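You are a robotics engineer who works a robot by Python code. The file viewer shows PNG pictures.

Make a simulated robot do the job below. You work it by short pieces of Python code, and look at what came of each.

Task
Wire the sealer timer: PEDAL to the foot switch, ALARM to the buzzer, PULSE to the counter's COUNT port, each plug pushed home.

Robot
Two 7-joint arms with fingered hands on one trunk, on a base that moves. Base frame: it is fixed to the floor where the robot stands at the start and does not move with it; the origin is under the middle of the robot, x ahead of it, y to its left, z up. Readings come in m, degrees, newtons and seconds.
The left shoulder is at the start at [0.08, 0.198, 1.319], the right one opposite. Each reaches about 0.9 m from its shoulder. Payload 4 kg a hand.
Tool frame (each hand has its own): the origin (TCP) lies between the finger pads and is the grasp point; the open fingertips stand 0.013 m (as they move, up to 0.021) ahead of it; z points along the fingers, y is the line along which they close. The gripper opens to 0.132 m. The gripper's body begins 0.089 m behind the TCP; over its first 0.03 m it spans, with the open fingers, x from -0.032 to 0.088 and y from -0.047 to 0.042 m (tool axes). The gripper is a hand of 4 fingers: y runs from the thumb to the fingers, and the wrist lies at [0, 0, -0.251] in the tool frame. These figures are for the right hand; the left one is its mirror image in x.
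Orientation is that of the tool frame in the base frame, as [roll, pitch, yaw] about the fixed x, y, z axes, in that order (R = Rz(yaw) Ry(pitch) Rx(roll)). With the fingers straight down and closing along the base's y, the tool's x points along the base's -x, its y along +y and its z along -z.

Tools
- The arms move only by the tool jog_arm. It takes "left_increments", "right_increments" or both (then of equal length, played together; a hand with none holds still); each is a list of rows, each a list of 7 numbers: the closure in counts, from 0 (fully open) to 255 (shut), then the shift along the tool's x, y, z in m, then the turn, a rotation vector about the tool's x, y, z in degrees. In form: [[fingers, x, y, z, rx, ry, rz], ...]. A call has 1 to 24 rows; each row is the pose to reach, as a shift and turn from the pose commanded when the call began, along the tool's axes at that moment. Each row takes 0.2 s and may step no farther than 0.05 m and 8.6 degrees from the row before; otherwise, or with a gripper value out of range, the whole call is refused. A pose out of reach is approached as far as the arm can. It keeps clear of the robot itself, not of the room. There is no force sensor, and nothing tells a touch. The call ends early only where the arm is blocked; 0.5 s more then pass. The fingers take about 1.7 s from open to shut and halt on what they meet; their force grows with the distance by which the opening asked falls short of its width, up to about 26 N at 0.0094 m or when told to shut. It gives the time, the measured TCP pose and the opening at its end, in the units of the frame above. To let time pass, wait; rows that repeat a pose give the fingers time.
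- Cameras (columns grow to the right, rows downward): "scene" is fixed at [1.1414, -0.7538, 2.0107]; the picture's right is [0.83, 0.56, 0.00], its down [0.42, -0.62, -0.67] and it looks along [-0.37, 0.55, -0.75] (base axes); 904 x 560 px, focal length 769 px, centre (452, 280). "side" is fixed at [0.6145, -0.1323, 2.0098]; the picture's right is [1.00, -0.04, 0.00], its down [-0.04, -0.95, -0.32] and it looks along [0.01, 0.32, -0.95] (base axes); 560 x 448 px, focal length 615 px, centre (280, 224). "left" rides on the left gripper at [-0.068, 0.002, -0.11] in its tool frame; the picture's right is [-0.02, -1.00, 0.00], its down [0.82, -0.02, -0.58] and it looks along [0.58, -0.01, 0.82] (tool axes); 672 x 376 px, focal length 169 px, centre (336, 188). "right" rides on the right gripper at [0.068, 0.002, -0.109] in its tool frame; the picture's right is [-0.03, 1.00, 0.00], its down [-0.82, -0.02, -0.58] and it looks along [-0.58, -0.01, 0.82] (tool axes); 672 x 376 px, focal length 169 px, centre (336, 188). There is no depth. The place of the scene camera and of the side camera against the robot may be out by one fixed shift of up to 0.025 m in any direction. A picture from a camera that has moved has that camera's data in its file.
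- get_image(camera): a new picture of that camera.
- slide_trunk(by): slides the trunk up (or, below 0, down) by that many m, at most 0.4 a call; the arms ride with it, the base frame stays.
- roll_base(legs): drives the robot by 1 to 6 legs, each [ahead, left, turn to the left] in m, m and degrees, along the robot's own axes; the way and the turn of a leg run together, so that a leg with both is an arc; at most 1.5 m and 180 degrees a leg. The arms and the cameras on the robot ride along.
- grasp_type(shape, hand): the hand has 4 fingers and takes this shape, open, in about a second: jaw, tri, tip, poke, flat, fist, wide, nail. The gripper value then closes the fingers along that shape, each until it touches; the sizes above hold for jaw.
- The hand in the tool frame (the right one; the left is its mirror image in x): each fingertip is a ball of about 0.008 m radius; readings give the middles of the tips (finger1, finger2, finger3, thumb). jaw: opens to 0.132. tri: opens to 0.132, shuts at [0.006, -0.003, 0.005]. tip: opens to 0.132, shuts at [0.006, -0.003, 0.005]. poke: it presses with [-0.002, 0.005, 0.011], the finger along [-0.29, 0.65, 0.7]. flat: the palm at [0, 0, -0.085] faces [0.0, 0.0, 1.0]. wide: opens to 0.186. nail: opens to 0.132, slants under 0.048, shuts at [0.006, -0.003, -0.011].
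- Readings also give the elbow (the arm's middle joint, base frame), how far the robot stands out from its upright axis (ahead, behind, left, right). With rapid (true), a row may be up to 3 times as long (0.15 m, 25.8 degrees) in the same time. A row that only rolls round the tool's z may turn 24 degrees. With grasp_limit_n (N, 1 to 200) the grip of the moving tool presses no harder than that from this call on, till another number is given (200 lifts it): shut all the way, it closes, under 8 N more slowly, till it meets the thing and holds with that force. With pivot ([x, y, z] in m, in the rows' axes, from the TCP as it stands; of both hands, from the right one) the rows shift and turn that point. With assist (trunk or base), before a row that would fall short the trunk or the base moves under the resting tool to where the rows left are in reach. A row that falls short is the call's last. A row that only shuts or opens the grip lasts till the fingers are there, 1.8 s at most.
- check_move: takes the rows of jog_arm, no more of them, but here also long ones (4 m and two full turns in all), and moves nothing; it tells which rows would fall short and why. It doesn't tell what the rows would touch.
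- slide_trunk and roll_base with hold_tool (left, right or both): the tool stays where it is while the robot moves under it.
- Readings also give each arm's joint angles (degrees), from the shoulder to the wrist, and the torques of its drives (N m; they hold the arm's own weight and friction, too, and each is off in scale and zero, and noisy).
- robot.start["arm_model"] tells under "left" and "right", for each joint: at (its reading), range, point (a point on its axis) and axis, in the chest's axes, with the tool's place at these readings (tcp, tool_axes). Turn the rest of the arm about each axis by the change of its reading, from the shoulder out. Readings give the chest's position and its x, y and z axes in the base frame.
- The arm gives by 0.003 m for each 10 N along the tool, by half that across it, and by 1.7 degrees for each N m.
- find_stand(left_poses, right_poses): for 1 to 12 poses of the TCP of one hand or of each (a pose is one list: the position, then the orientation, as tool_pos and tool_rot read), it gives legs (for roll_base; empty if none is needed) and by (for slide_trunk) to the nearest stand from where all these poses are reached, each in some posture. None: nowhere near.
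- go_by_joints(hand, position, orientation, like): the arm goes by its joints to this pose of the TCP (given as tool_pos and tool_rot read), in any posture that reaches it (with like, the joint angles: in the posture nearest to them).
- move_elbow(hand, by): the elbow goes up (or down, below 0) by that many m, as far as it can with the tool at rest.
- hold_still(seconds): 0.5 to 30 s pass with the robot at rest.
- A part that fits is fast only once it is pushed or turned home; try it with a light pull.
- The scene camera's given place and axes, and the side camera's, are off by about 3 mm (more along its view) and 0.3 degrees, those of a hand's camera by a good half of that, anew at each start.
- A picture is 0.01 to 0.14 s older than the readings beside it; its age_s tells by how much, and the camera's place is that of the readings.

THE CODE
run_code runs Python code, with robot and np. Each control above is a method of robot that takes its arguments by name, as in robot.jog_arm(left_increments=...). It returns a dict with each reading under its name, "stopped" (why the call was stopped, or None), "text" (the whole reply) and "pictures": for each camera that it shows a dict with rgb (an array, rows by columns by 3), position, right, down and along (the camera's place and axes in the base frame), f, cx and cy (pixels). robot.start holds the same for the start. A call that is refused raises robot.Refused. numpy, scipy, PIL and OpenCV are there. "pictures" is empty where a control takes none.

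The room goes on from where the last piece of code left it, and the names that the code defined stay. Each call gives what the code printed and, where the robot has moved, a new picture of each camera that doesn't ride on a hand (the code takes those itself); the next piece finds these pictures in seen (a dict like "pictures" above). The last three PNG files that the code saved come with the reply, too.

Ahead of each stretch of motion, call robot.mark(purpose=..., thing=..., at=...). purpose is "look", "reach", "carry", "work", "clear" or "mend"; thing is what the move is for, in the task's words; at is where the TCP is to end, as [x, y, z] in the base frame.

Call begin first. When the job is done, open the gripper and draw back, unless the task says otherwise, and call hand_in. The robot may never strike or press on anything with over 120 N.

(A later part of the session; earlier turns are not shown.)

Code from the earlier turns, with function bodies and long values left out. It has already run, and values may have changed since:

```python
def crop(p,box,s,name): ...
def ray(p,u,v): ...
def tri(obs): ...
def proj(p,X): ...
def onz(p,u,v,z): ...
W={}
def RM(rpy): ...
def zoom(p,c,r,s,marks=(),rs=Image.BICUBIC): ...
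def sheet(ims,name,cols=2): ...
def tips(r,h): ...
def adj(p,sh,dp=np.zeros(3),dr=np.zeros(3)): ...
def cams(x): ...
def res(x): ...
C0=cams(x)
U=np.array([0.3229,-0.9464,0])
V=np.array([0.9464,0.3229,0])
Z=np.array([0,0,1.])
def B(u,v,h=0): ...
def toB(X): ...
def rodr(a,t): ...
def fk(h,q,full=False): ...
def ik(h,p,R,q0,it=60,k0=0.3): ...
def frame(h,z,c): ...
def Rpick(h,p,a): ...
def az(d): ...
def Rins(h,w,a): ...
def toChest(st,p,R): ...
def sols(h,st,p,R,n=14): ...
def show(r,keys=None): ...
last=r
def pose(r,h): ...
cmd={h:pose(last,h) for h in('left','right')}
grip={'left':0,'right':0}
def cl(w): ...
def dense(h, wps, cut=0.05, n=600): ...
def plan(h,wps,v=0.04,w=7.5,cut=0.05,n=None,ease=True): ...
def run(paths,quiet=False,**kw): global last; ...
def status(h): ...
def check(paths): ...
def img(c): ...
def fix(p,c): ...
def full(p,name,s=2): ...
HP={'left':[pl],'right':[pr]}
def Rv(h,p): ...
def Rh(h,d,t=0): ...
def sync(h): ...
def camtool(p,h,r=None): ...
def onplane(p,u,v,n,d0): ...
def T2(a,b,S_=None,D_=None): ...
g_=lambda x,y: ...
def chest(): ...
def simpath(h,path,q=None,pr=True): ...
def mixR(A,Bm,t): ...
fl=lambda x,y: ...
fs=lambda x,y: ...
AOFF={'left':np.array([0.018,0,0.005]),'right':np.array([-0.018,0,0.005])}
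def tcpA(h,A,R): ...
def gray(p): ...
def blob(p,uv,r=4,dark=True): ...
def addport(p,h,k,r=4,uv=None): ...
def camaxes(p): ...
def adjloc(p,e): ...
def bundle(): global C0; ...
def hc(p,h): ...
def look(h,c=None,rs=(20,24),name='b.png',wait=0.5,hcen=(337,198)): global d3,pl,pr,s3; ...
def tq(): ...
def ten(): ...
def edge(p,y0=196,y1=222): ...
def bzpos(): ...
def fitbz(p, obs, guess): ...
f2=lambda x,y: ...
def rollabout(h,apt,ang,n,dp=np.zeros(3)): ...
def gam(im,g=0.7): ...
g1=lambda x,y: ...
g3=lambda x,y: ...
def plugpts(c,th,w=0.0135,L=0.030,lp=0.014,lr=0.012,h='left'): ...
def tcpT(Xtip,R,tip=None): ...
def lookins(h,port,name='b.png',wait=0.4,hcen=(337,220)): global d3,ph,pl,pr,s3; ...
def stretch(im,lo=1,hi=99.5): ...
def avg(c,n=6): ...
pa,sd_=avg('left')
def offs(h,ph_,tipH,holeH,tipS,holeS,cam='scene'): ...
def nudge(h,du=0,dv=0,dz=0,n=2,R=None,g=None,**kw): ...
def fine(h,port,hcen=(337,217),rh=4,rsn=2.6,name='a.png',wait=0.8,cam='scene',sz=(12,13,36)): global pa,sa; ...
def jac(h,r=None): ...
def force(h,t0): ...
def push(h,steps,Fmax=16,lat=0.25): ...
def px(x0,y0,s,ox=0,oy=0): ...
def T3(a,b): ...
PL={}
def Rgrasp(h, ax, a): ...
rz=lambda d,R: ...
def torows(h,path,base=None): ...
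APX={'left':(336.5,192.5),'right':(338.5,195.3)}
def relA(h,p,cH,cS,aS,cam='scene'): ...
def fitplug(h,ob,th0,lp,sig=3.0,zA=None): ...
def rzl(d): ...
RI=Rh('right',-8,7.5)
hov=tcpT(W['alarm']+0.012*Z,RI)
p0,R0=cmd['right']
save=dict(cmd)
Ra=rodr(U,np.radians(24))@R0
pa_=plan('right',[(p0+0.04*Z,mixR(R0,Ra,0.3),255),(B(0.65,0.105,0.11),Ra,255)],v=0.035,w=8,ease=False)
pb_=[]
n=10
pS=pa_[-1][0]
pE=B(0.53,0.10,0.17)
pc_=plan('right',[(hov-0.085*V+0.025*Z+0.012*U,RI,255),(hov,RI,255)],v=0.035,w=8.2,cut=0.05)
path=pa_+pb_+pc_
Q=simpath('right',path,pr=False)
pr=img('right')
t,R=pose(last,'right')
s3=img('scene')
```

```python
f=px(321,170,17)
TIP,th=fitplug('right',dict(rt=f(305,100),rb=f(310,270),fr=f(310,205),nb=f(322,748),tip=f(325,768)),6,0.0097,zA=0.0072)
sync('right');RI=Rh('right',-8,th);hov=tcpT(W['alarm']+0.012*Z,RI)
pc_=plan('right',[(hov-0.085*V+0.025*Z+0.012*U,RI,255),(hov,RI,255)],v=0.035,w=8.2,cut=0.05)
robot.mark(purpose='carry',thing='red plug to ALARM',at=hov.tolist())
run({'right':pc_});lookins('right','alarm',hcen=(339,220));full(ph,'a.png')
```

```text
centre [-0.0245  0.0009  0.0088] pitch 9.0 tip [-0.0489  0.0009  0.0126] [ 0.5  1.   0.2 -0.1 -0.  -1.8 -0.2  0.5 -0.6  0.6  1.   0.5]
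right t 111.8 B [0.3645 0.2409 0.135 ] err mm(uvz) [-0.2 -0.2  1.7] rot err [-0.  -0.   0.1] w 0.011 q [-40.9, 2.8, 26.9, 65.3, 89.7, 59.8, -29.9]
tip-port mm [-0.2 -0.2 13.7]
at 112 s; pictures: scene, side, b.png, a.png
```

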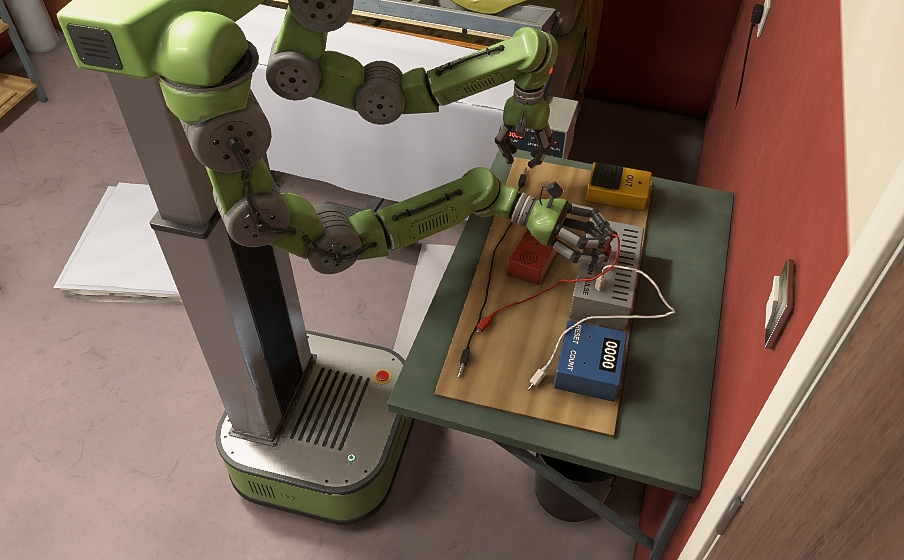

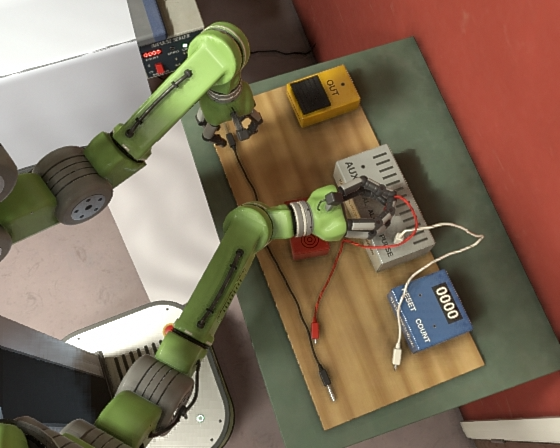

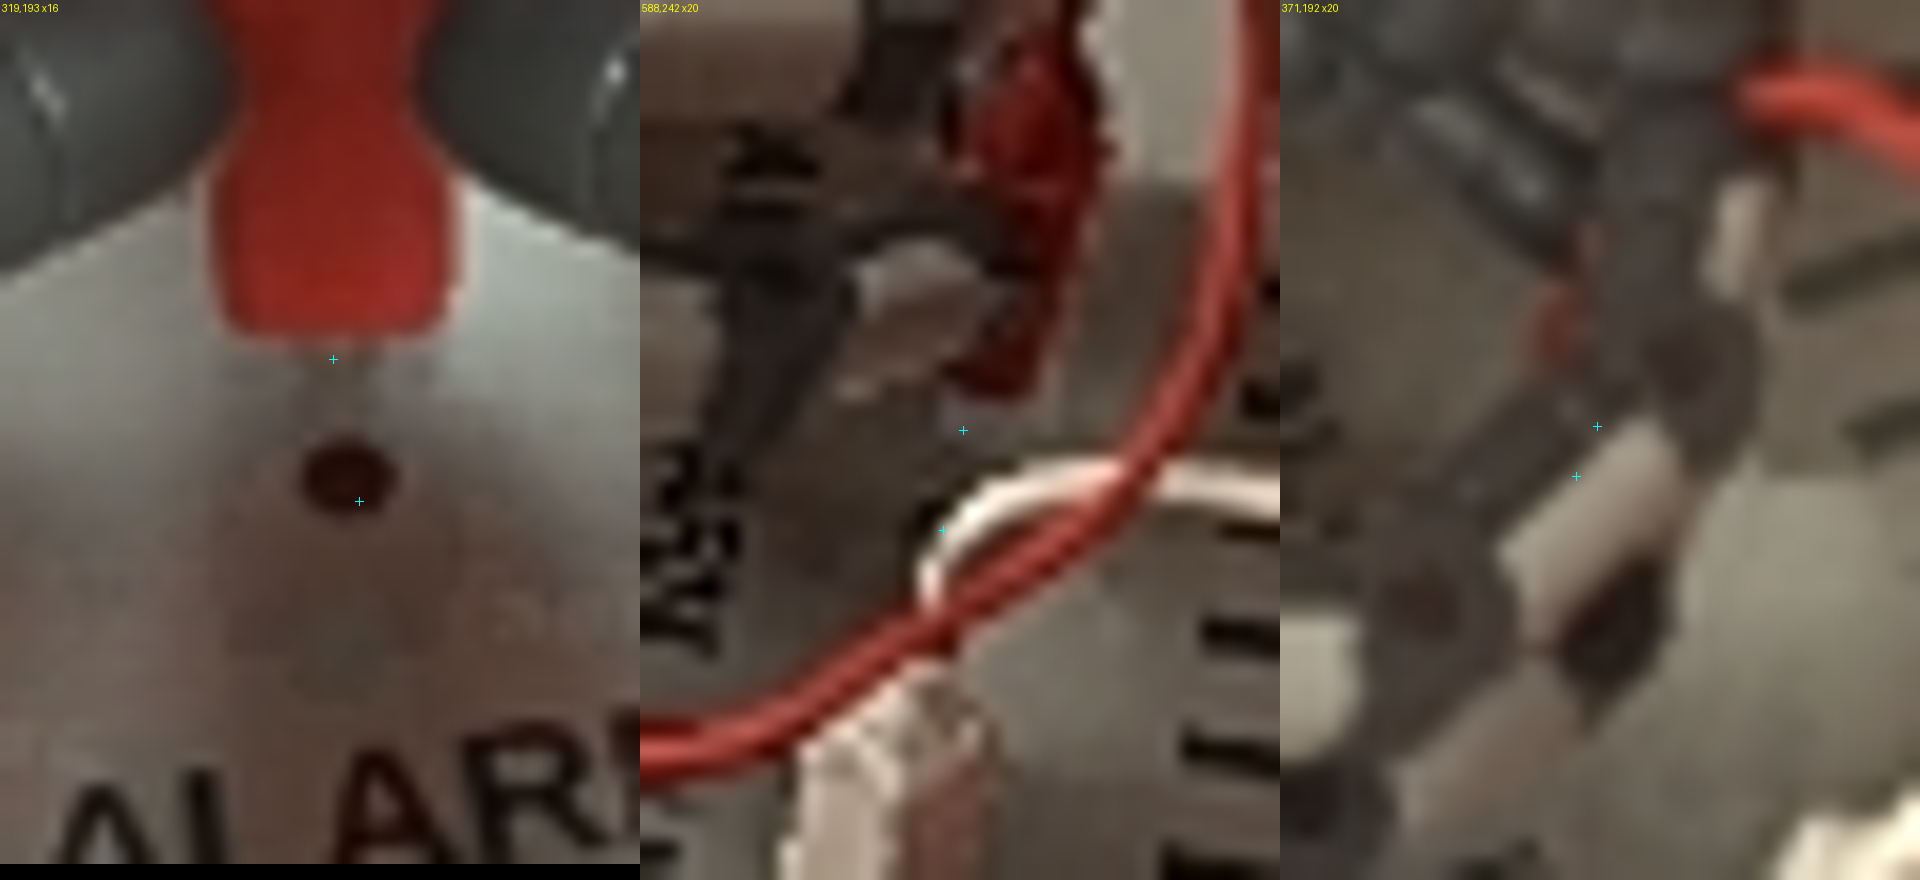

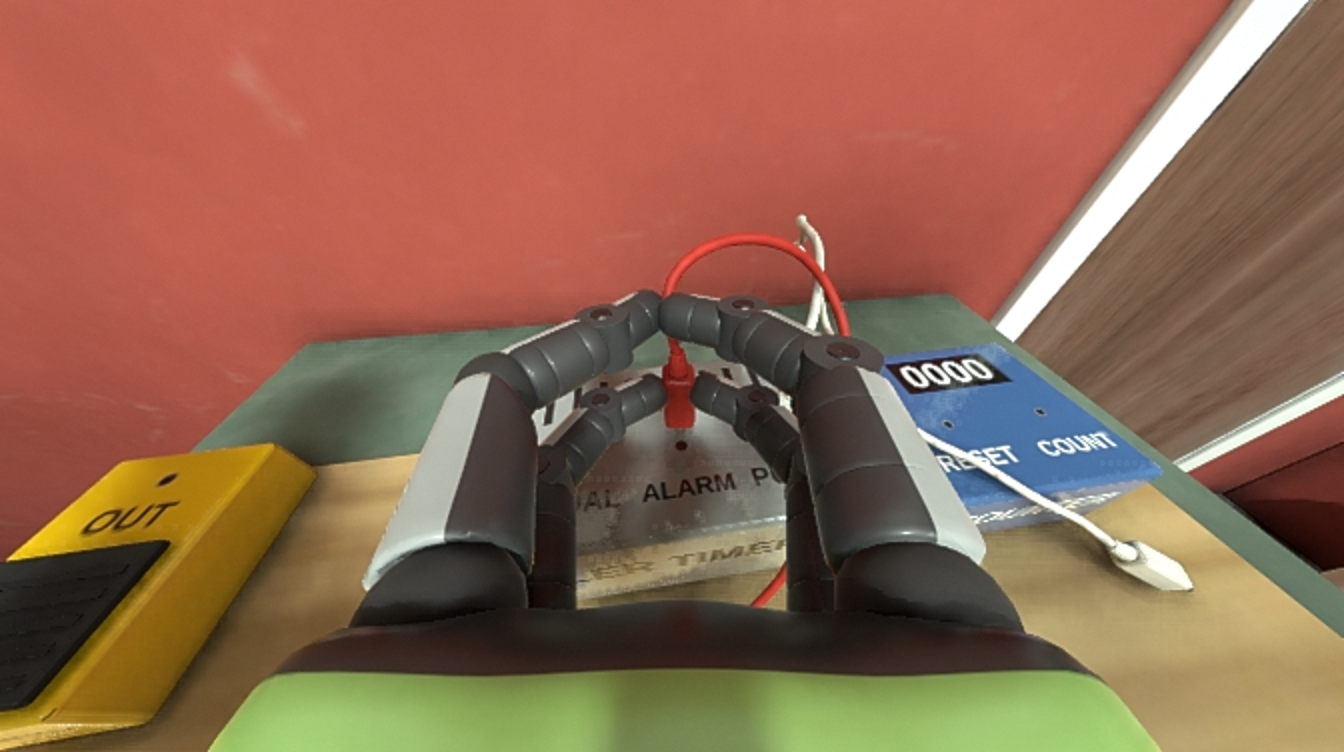

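```python
fine('right','alarm',hcen=(340,217),wait=0.1)
print(blob(pa,(340.7,223),5))
```

```text
pred hole [341.48 224.36] [603.19 268.52] tip px [339.82 215.47]
[340.70935003 222.96750162]
at 112 s; pictures: a.png
```

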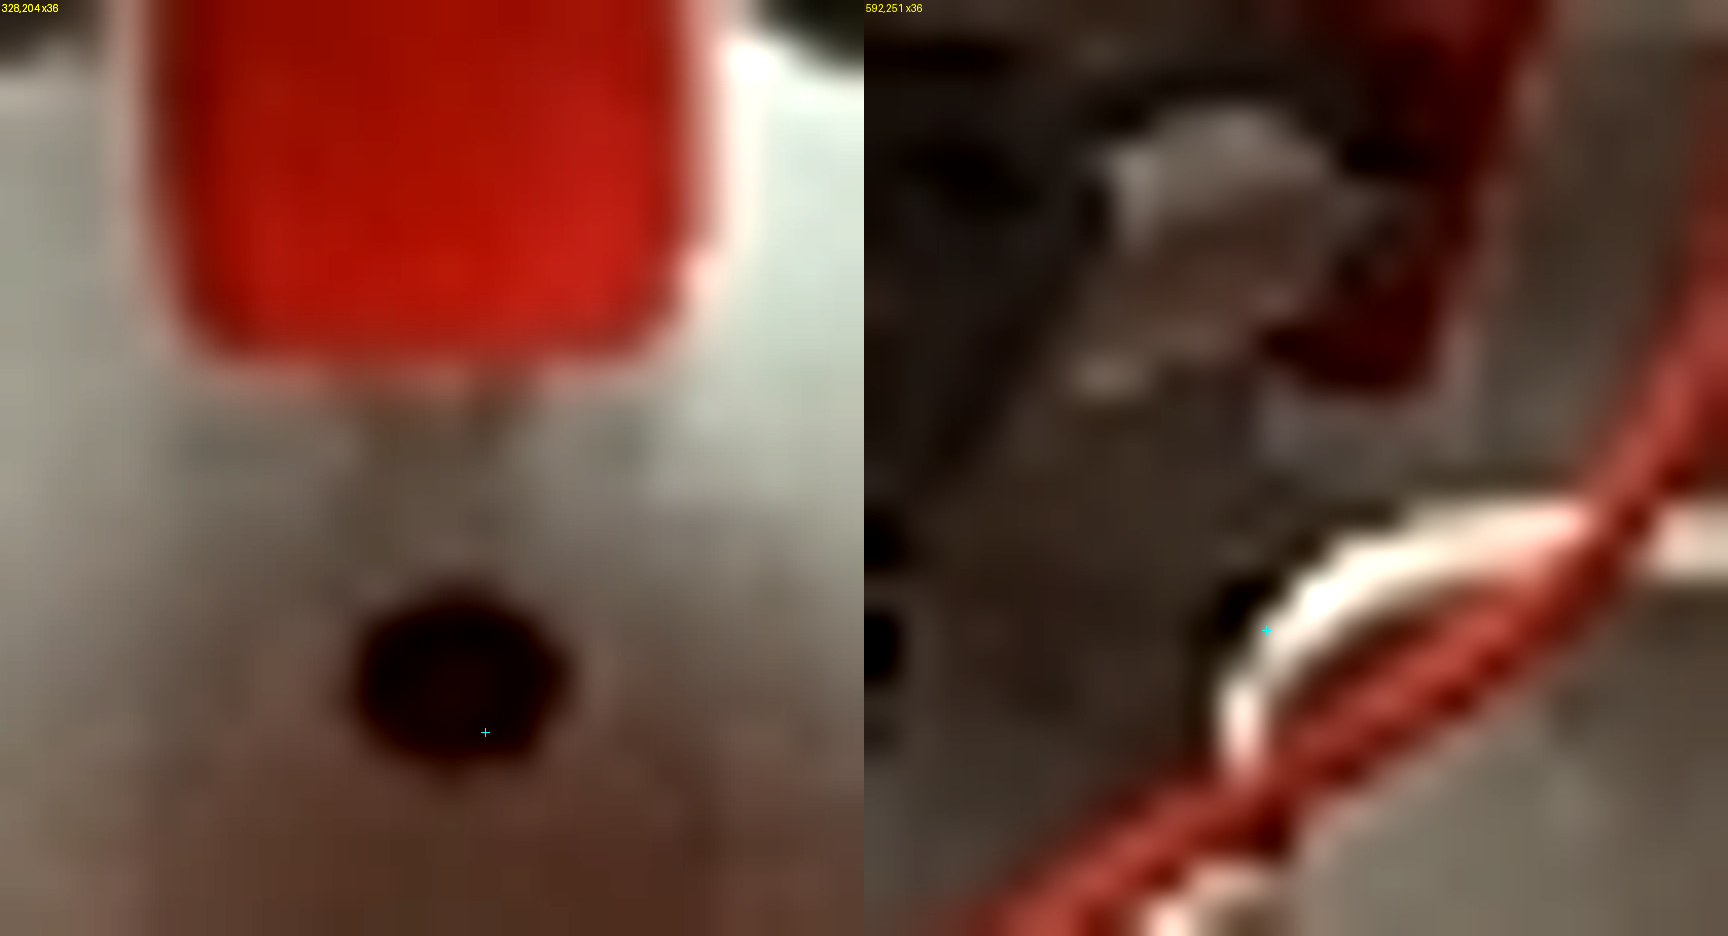

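```python
d=offs('right',pa,(340.1,215.3),(340.71,222.97),(604.3,263.4),(603.19,268.52))
dB=np.array([d@U,d@V,d[2]])*1e3
robot.mark(purpose='work',thing='red plug into ALARM',at=(cmd['right'][0]-0.023*Z).tolist())
nudge('right',-dB[0],-dB[1],-(dB[2]-3.0),n=3)
fine('right','alarm',hcen=(340,217),wait=0.3)
```

```text
tip-hole uvz mm [-0.57 -0.15 13.66] res 0.62 0.74 hole [0.366  0.2464 0.0715] tip in tool [-0.0484  0.0003  0.0131]
right t 112.9 B [0.3654 0.2431 0.1236] err mm(uvz) [0.1 1.9 0.9] rot err [-0.  -0.   0.1] w 0.011 q [-40.7, 3.7, 25.5, 64.1, 88.5, 59.0, -27.4]
pred hole [339.49 219.96] [603.19 268.52] tip px [339.82 215.47]
at 113 s; pictures: scene, side, a.png
```

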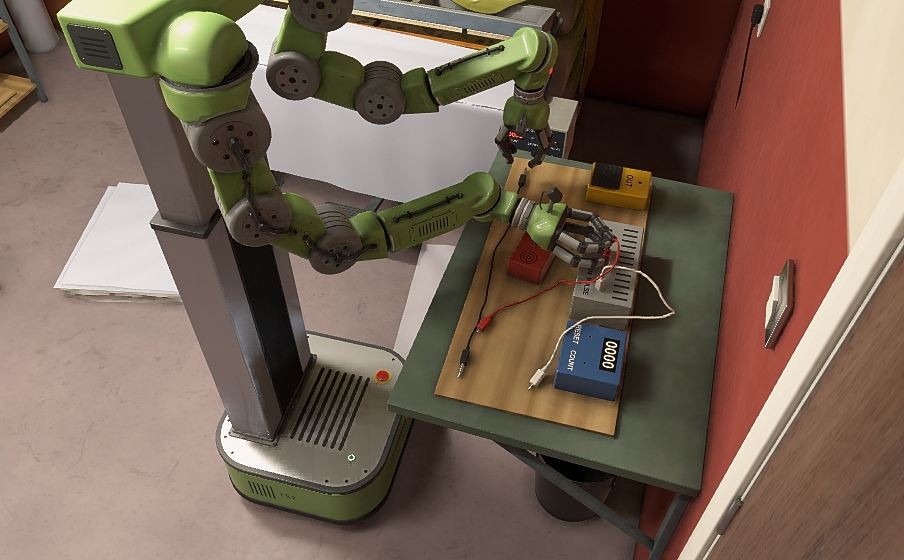

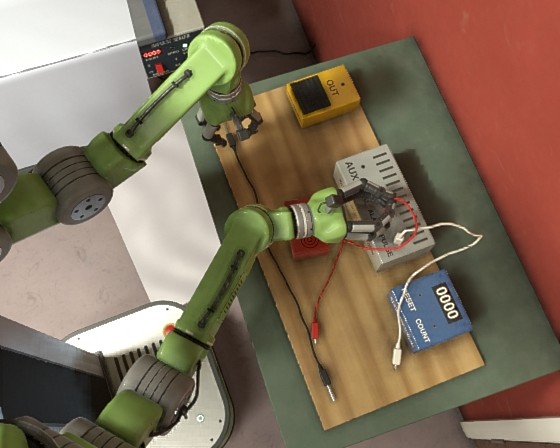

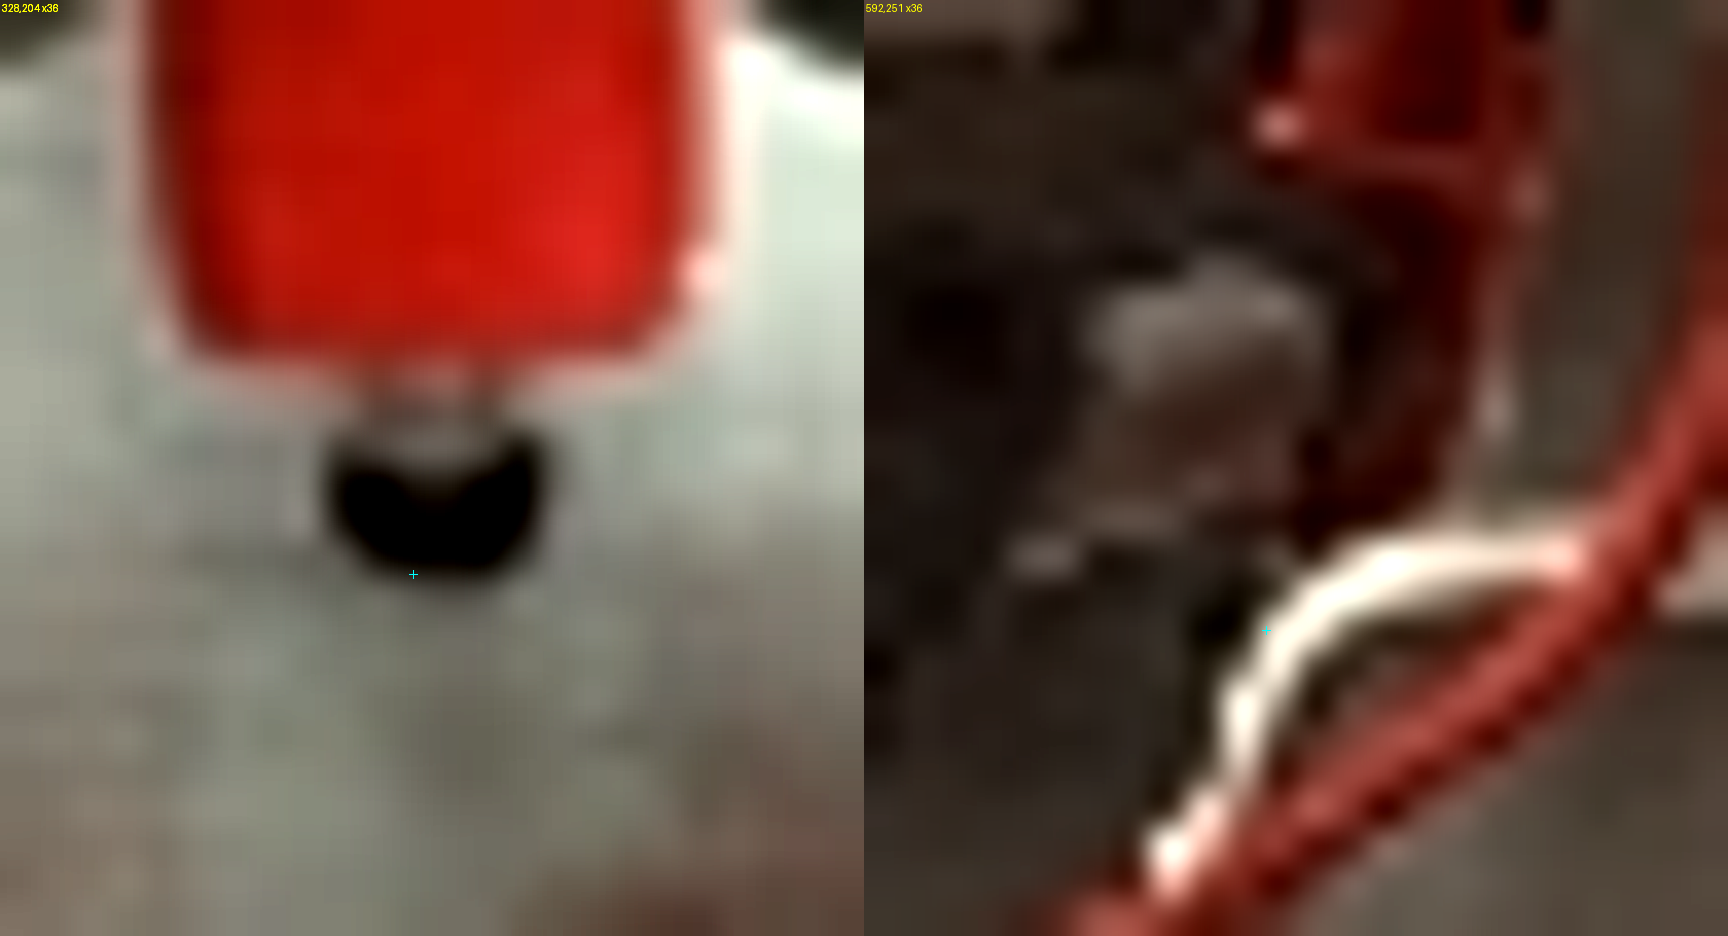

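```python
d=offs('right',pa,(340.1,215.3),(340.1,217.6),(604.3,267.55),(603.19,268.52))
q=hc(pa,'right');print('px per mm',[np.round(proj(q,W['alarm']+1e-3*e)-proj(q,W['alarm']),2) for e in(U,V,Z)],[np.round(proj(C0['scene'],W['alarm']+1e-3*e)-proj(C0['scene'],W['alarm']),2) for e in(U,V,Z)])
dB=np.array([d@U,d@V,d[2]])*1e3
```

```text
tip-hole uvz mm [-0.06  1.28  2.67] res 0.21 0.69 hole [0.3674 0.2463 0.0729] tip in tool [-0.0467  0.0014  0.0121]
px per mm [array([ 1.01, -0.14]), array([-0.16, -0.83]), array([-0.01, -0.6 ])] [array([-0.07,  0.37]), array([0.52, 0.1 ]), array([ 0.08, -0.35])]
at 113 s; pictures: none, as the robot has not moved
```

```python
T0=np.array(last['right_joint torques'])
p0,R0=cmd['right'];c1=p0-0.0009*V
run({'right':[(c1,R0,255),(c1-0.003*Z,R0,255),(c1-0.007*Z,R0,255)]});print('force',force('right',T0))
fine('right','alarm',hcen=(340,217),wait=0.1)
```

```text
right t 113.8 B [0.3643 0.241  0.119 ] err mm(uvz) [-0.9  0.6  3.3] rot err [-0.1  0.1  0.1] w 0.011 q [-40.8, 4.0, 24.8, 63.5, 87.6, 58.8, -25.9]
force [-0.3 -0.4 -3.5]
pred hole [338.8  213.95] [603.19 268.52] tip px [339.82 215.47]
at 114 s; pictures: scene, side, a.png
```

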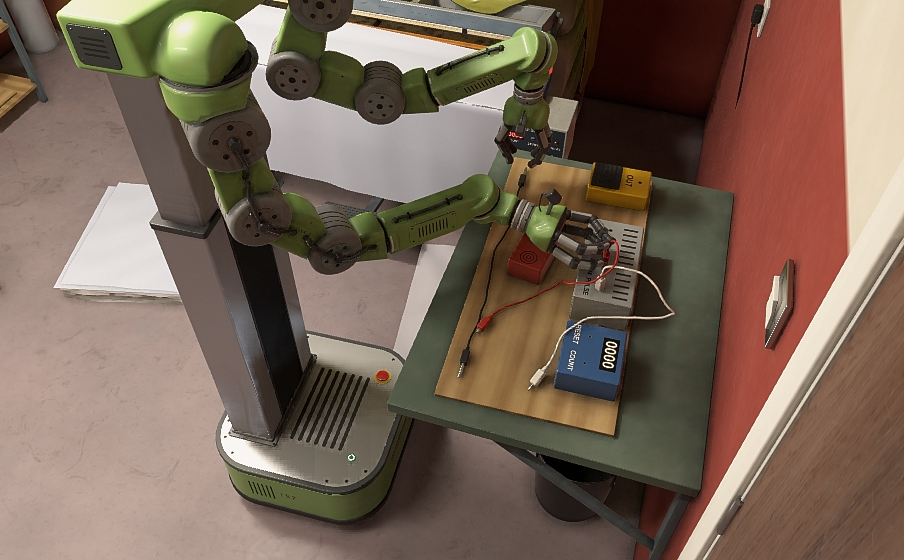

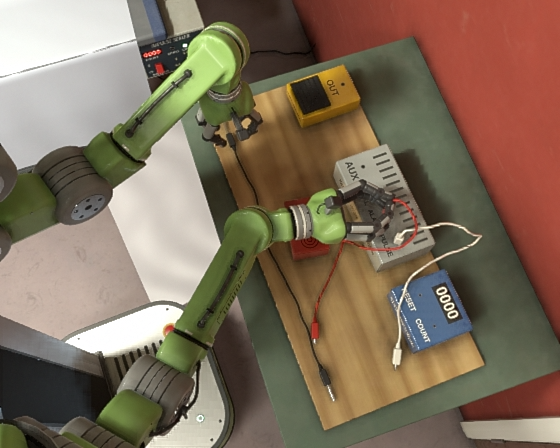

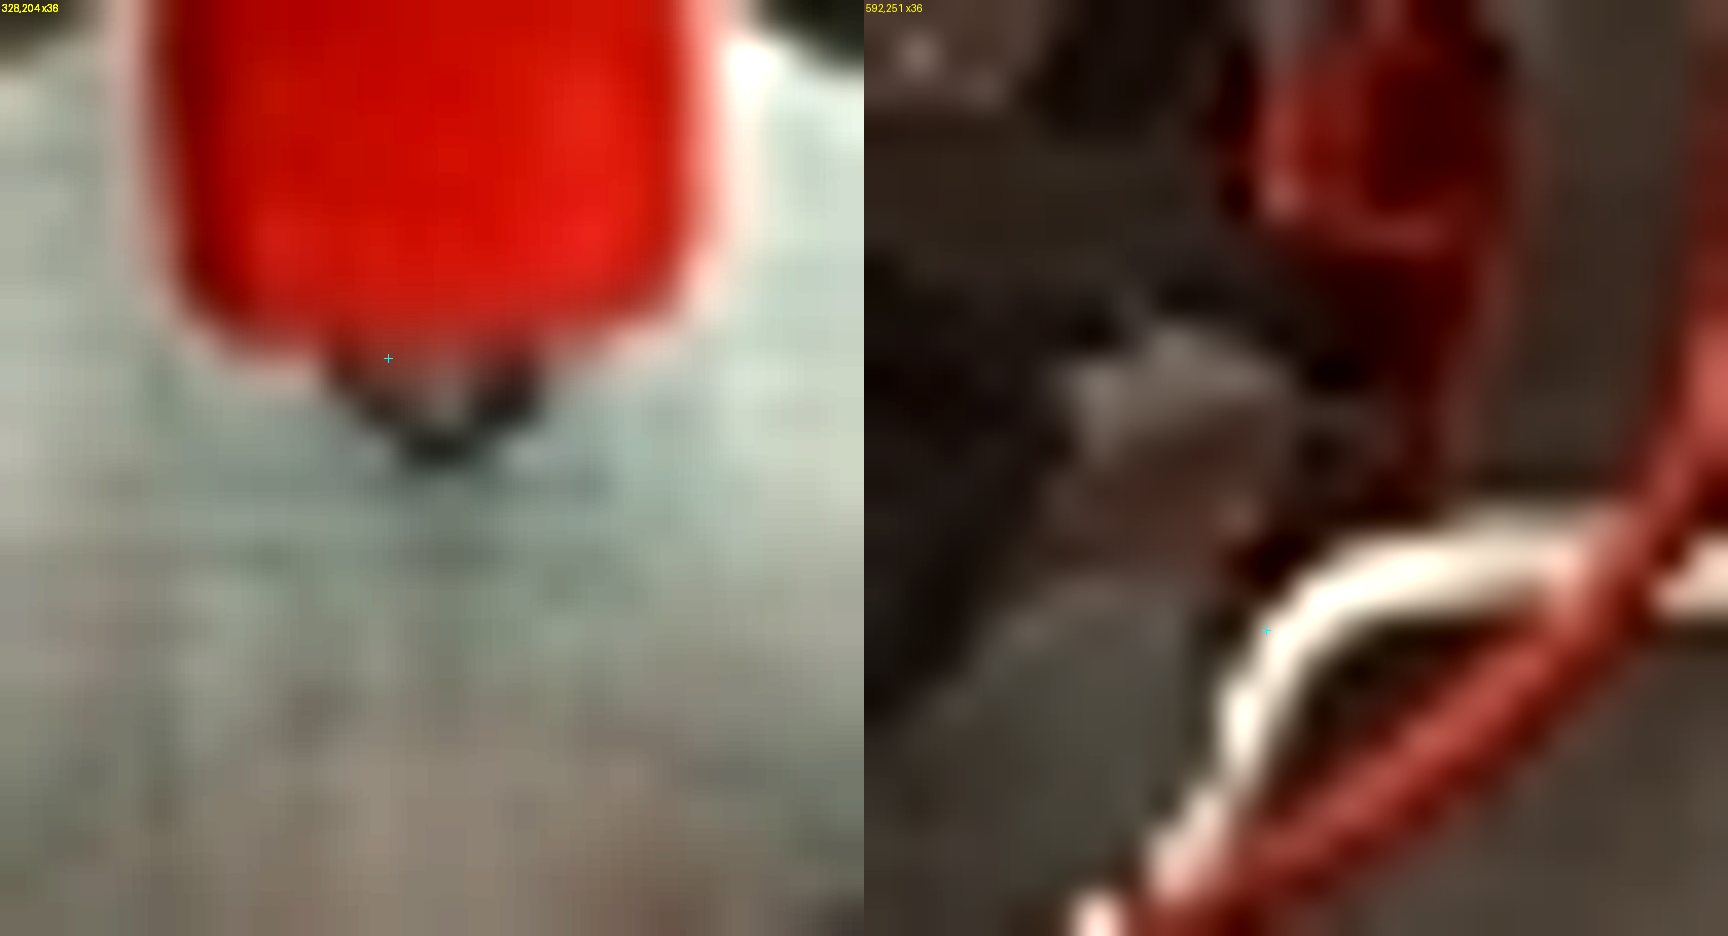

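```python
def push(h,steps,Fmax=16,lat=0.12):
    F=force(h,T0)
    for dz in steps:
        du,dv=np.clip(-lat*F[:2],-0.5,0.5)
        nudge(h,du,dv,-dz,n=2 if dz<7 else 3,quiet=True);F=force(h,T0);p,R=pose(last,h)
        print('cmd h',round(toB(cmd[h][0])[2],4),'meas',np.round(toB(p),4),'F',F)
        if -F[2]>Fmax: break
push('right',[12,6,4],19)
fine('right','alarm',wait=0.1,hcen=(339,205),sz=(18,20,24))
```

```text
cmd h 0.1037 meas [0.3646 0.2408 0.1104] F [ -1.5  -0.6 -10. ]
cmd h 0.0977 meas [0.364  0.2401 0.1096] F [ -3.2   1.4 -17.2]
cmd h 0.0937 meas [0.3642 0.24   0.1092] F [ -3.6   3.2 -23.6]
pred hole [341.35 208.11] [603.19 268.52] tip px [339.82 215.47]
at 116 s; pictures: scene, side, a.png
```

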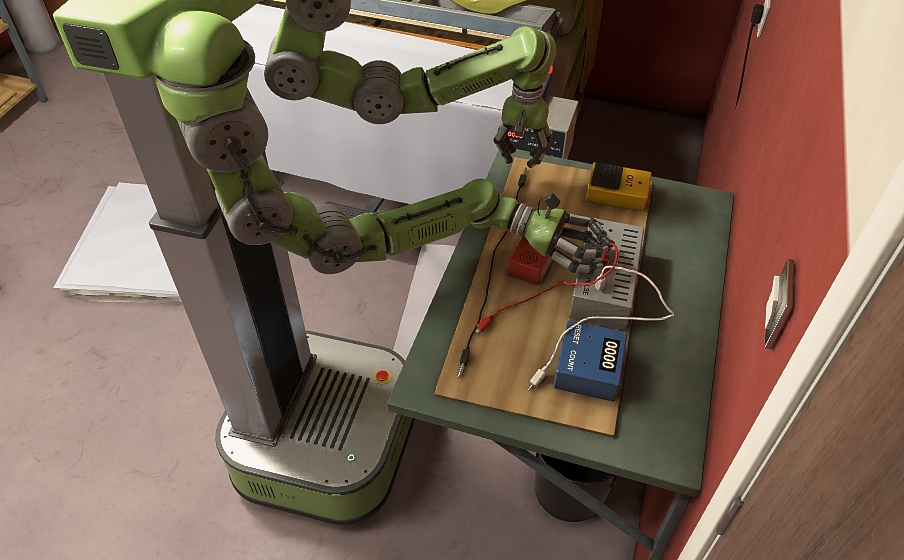

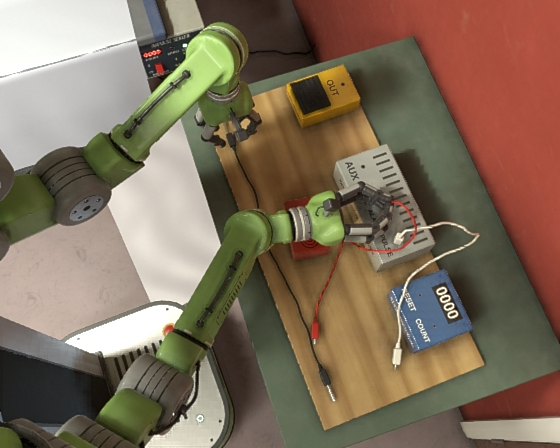

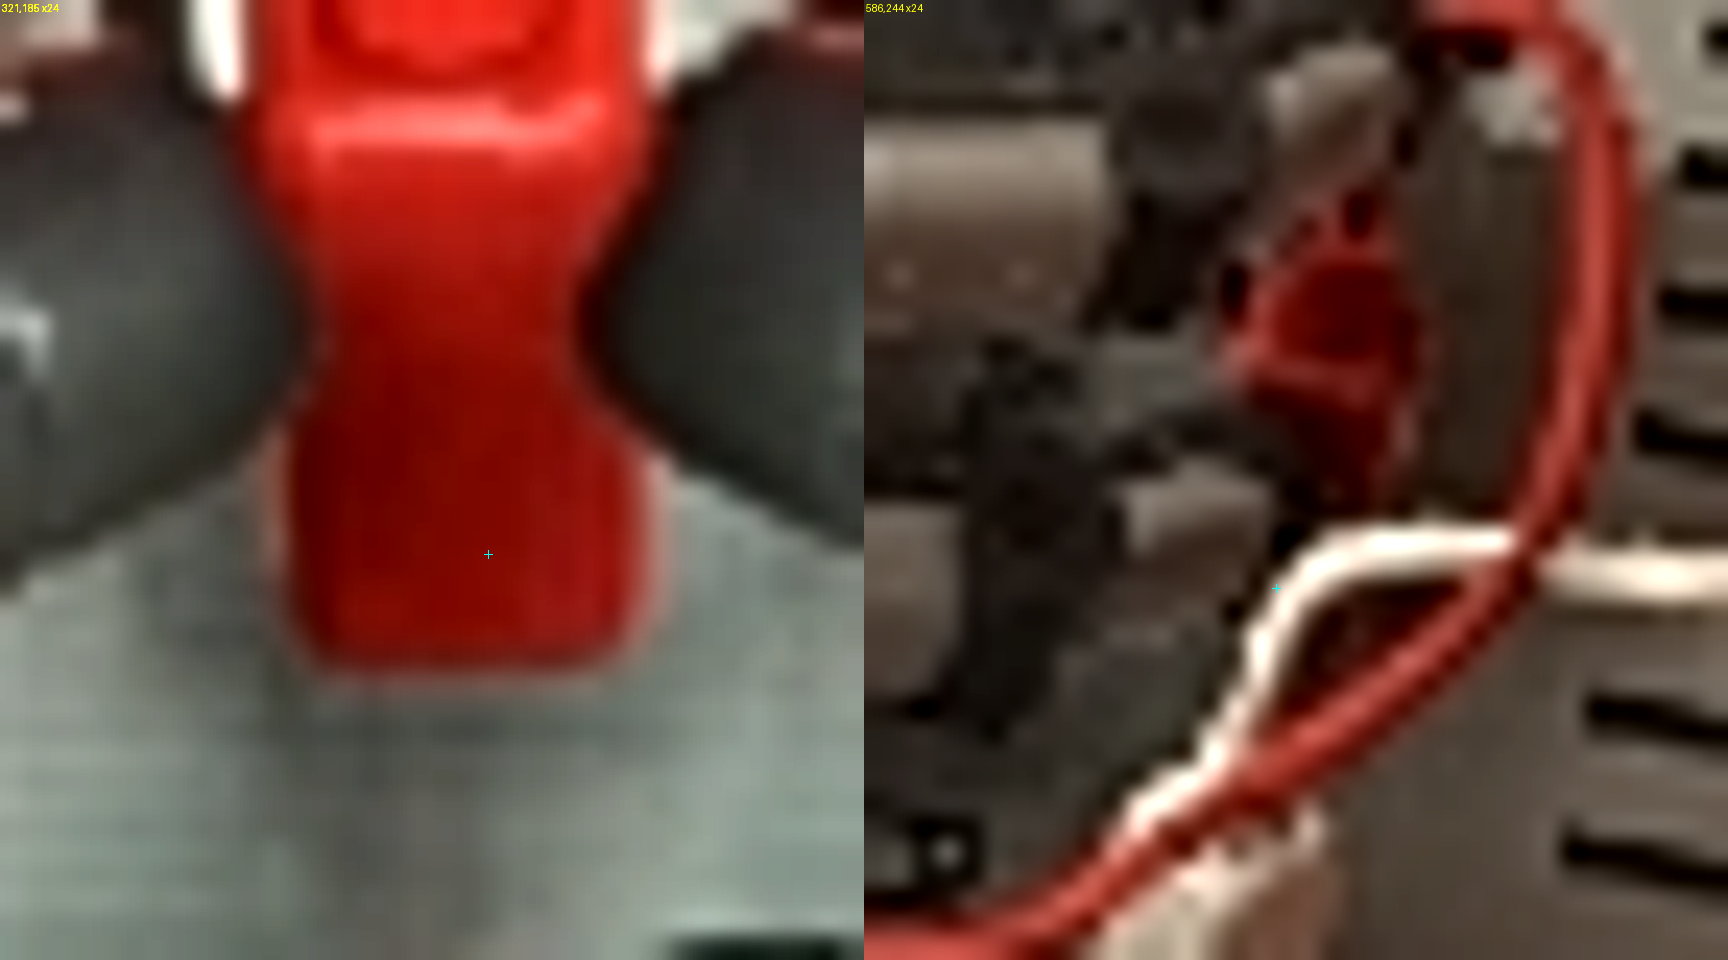

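```python
nudge('right',0,0,17.8,n=3,quiet=True);F=force('right',T0);hm=toB(last['right_tool_pos'])[2];print('cmd h',round(toB(cmd['right'][0])[2],4),'meas',np.round(toB(last['right_tool_pos']),4),F)
fine('right','alarm',wait=0.1,hcen=(339,205),sz=(18,20,24))
if hm<0.1125 and F[2]>0.8:
    p0,R0=cmd['right'];pn=p0-0.002*Z
    robot.mark(purpose='clear',thing='red plug in ALARM',at=(pn-0.06*R0[:,2]).tolist())
    run({'right':[(pn,R0,255),(pn,R0,cl(0.026))]})
pr=img('right');full(pr,'b.png')
```

```text
cmd h 0.1115 meas [0.364  0.2403 0.1111] [-1.5 -1.6 -0.5]
pred hole [341.06 209.3 ] [603.19 268.52] tip px [339.82 215.47]
at 117 s; pictures: scene, side, a.png, b.png
```

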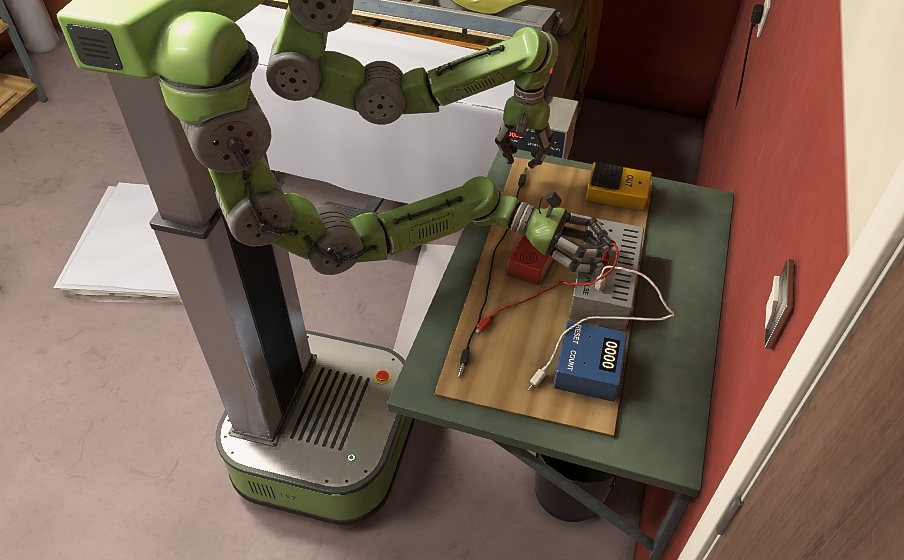

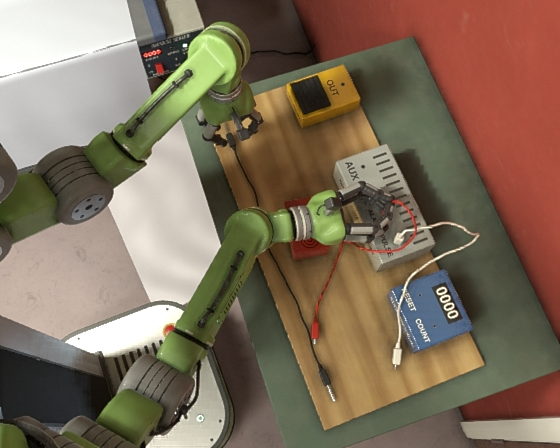

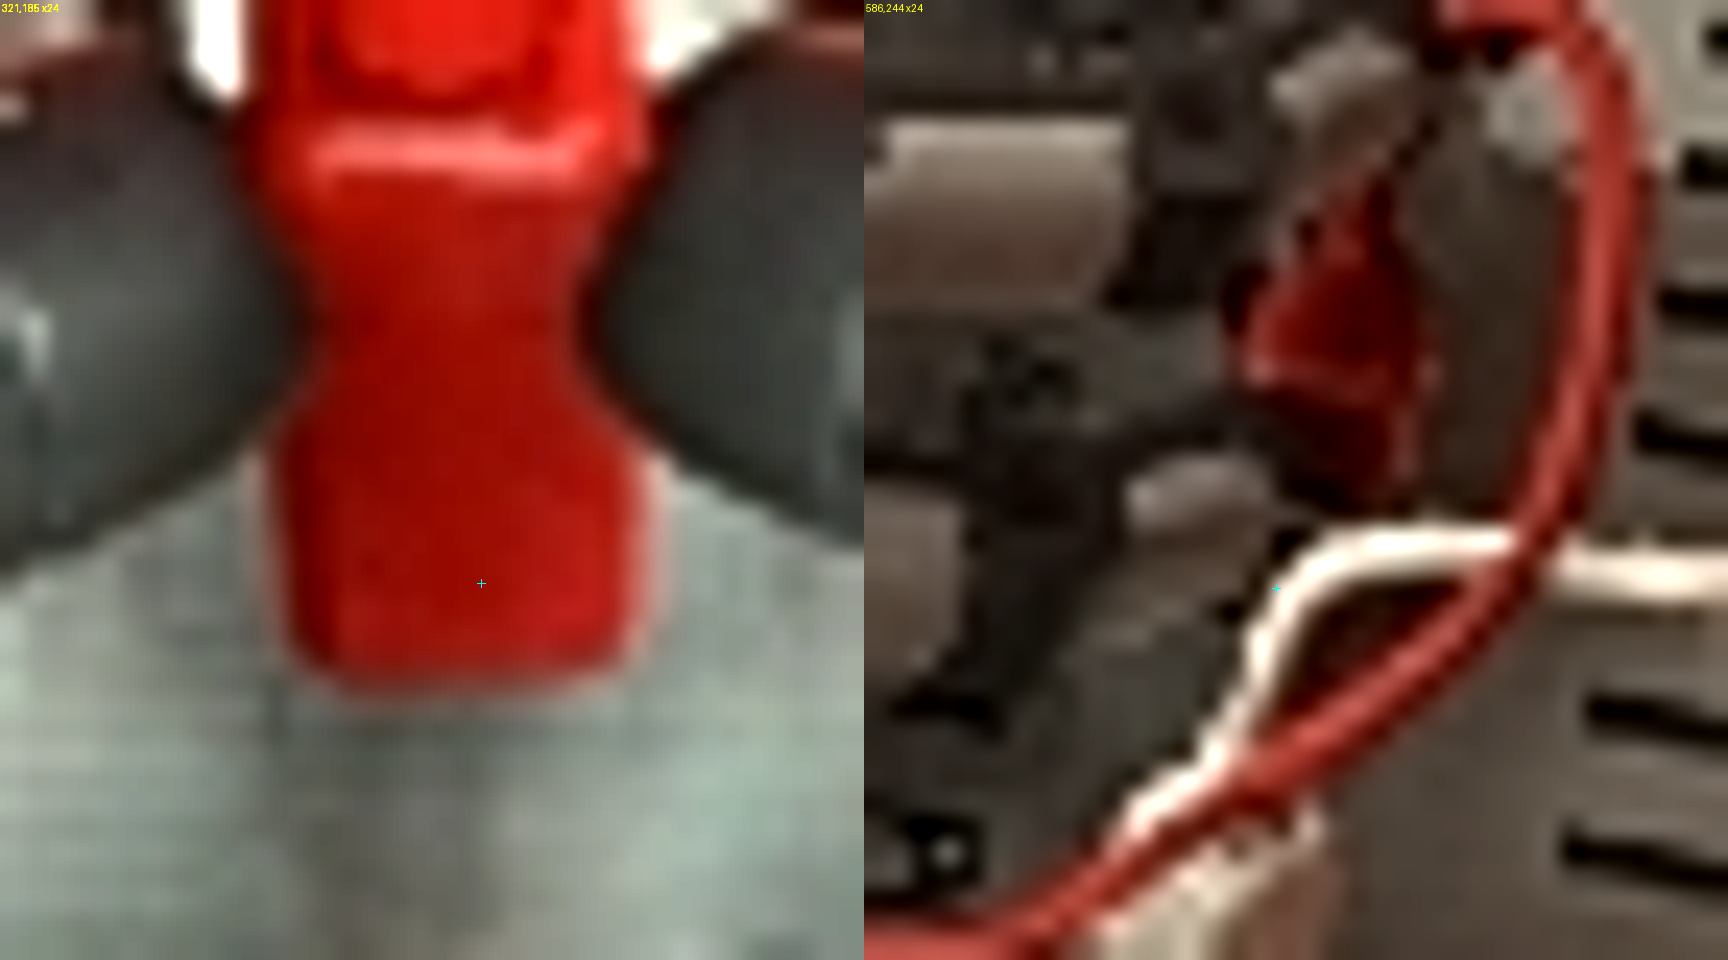

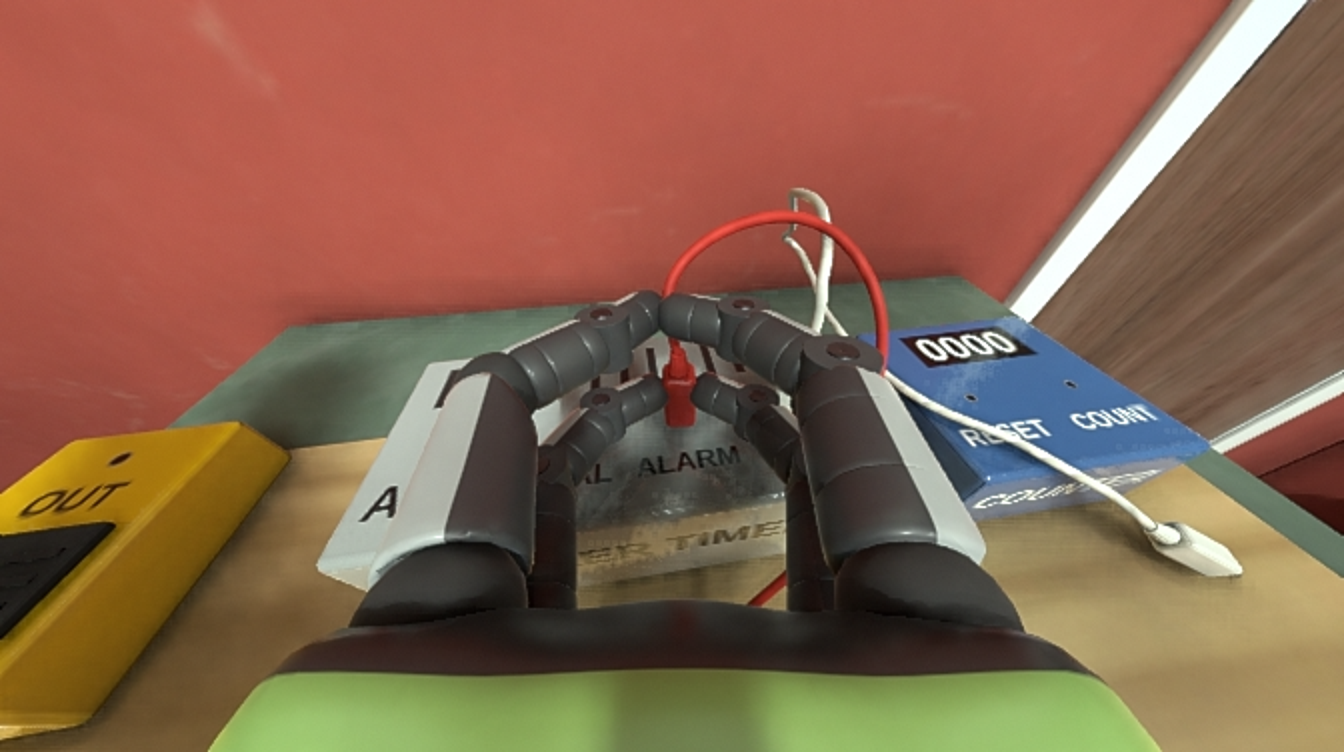

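```python
import types
names=[k for k,v in globals().items() if isinstance(v,types.FunctionType)]
print(AOFF,APX,TIP,PL,grip)
s3=img('scene');d3=img('side')
full(s3,'a.png',2);full(d3,'b.png',3)
```

```text
{'left': array([0.018, 0.   , 0.005]), 'right': array([-0.018,  0.   ,  0.005])} {'left': (336.5, 192.5), 'right': (338.5, 195.3)} [-0.04894546  0.00094245  0.01259516] {'redL': (array([0.68681329, 0.0465379 , 0.85584656]), array([-0.04465655, -0.99767285, -0.0515236 ])), 'whiteR': (array([ 0.83303736, -0.00739633,  0.86334027]), array([-0.12819651, -0.88934339, -0.43890088])), 'redR': (array([ 0.80670083, -0.11175313,  0.85112951]), array([ 0.13619058, -0.97057397, -0.19859075]))} {'left': 197.04545454545453, 'right': 255.0}
at 117 s; pictures: a.png, b.png
```

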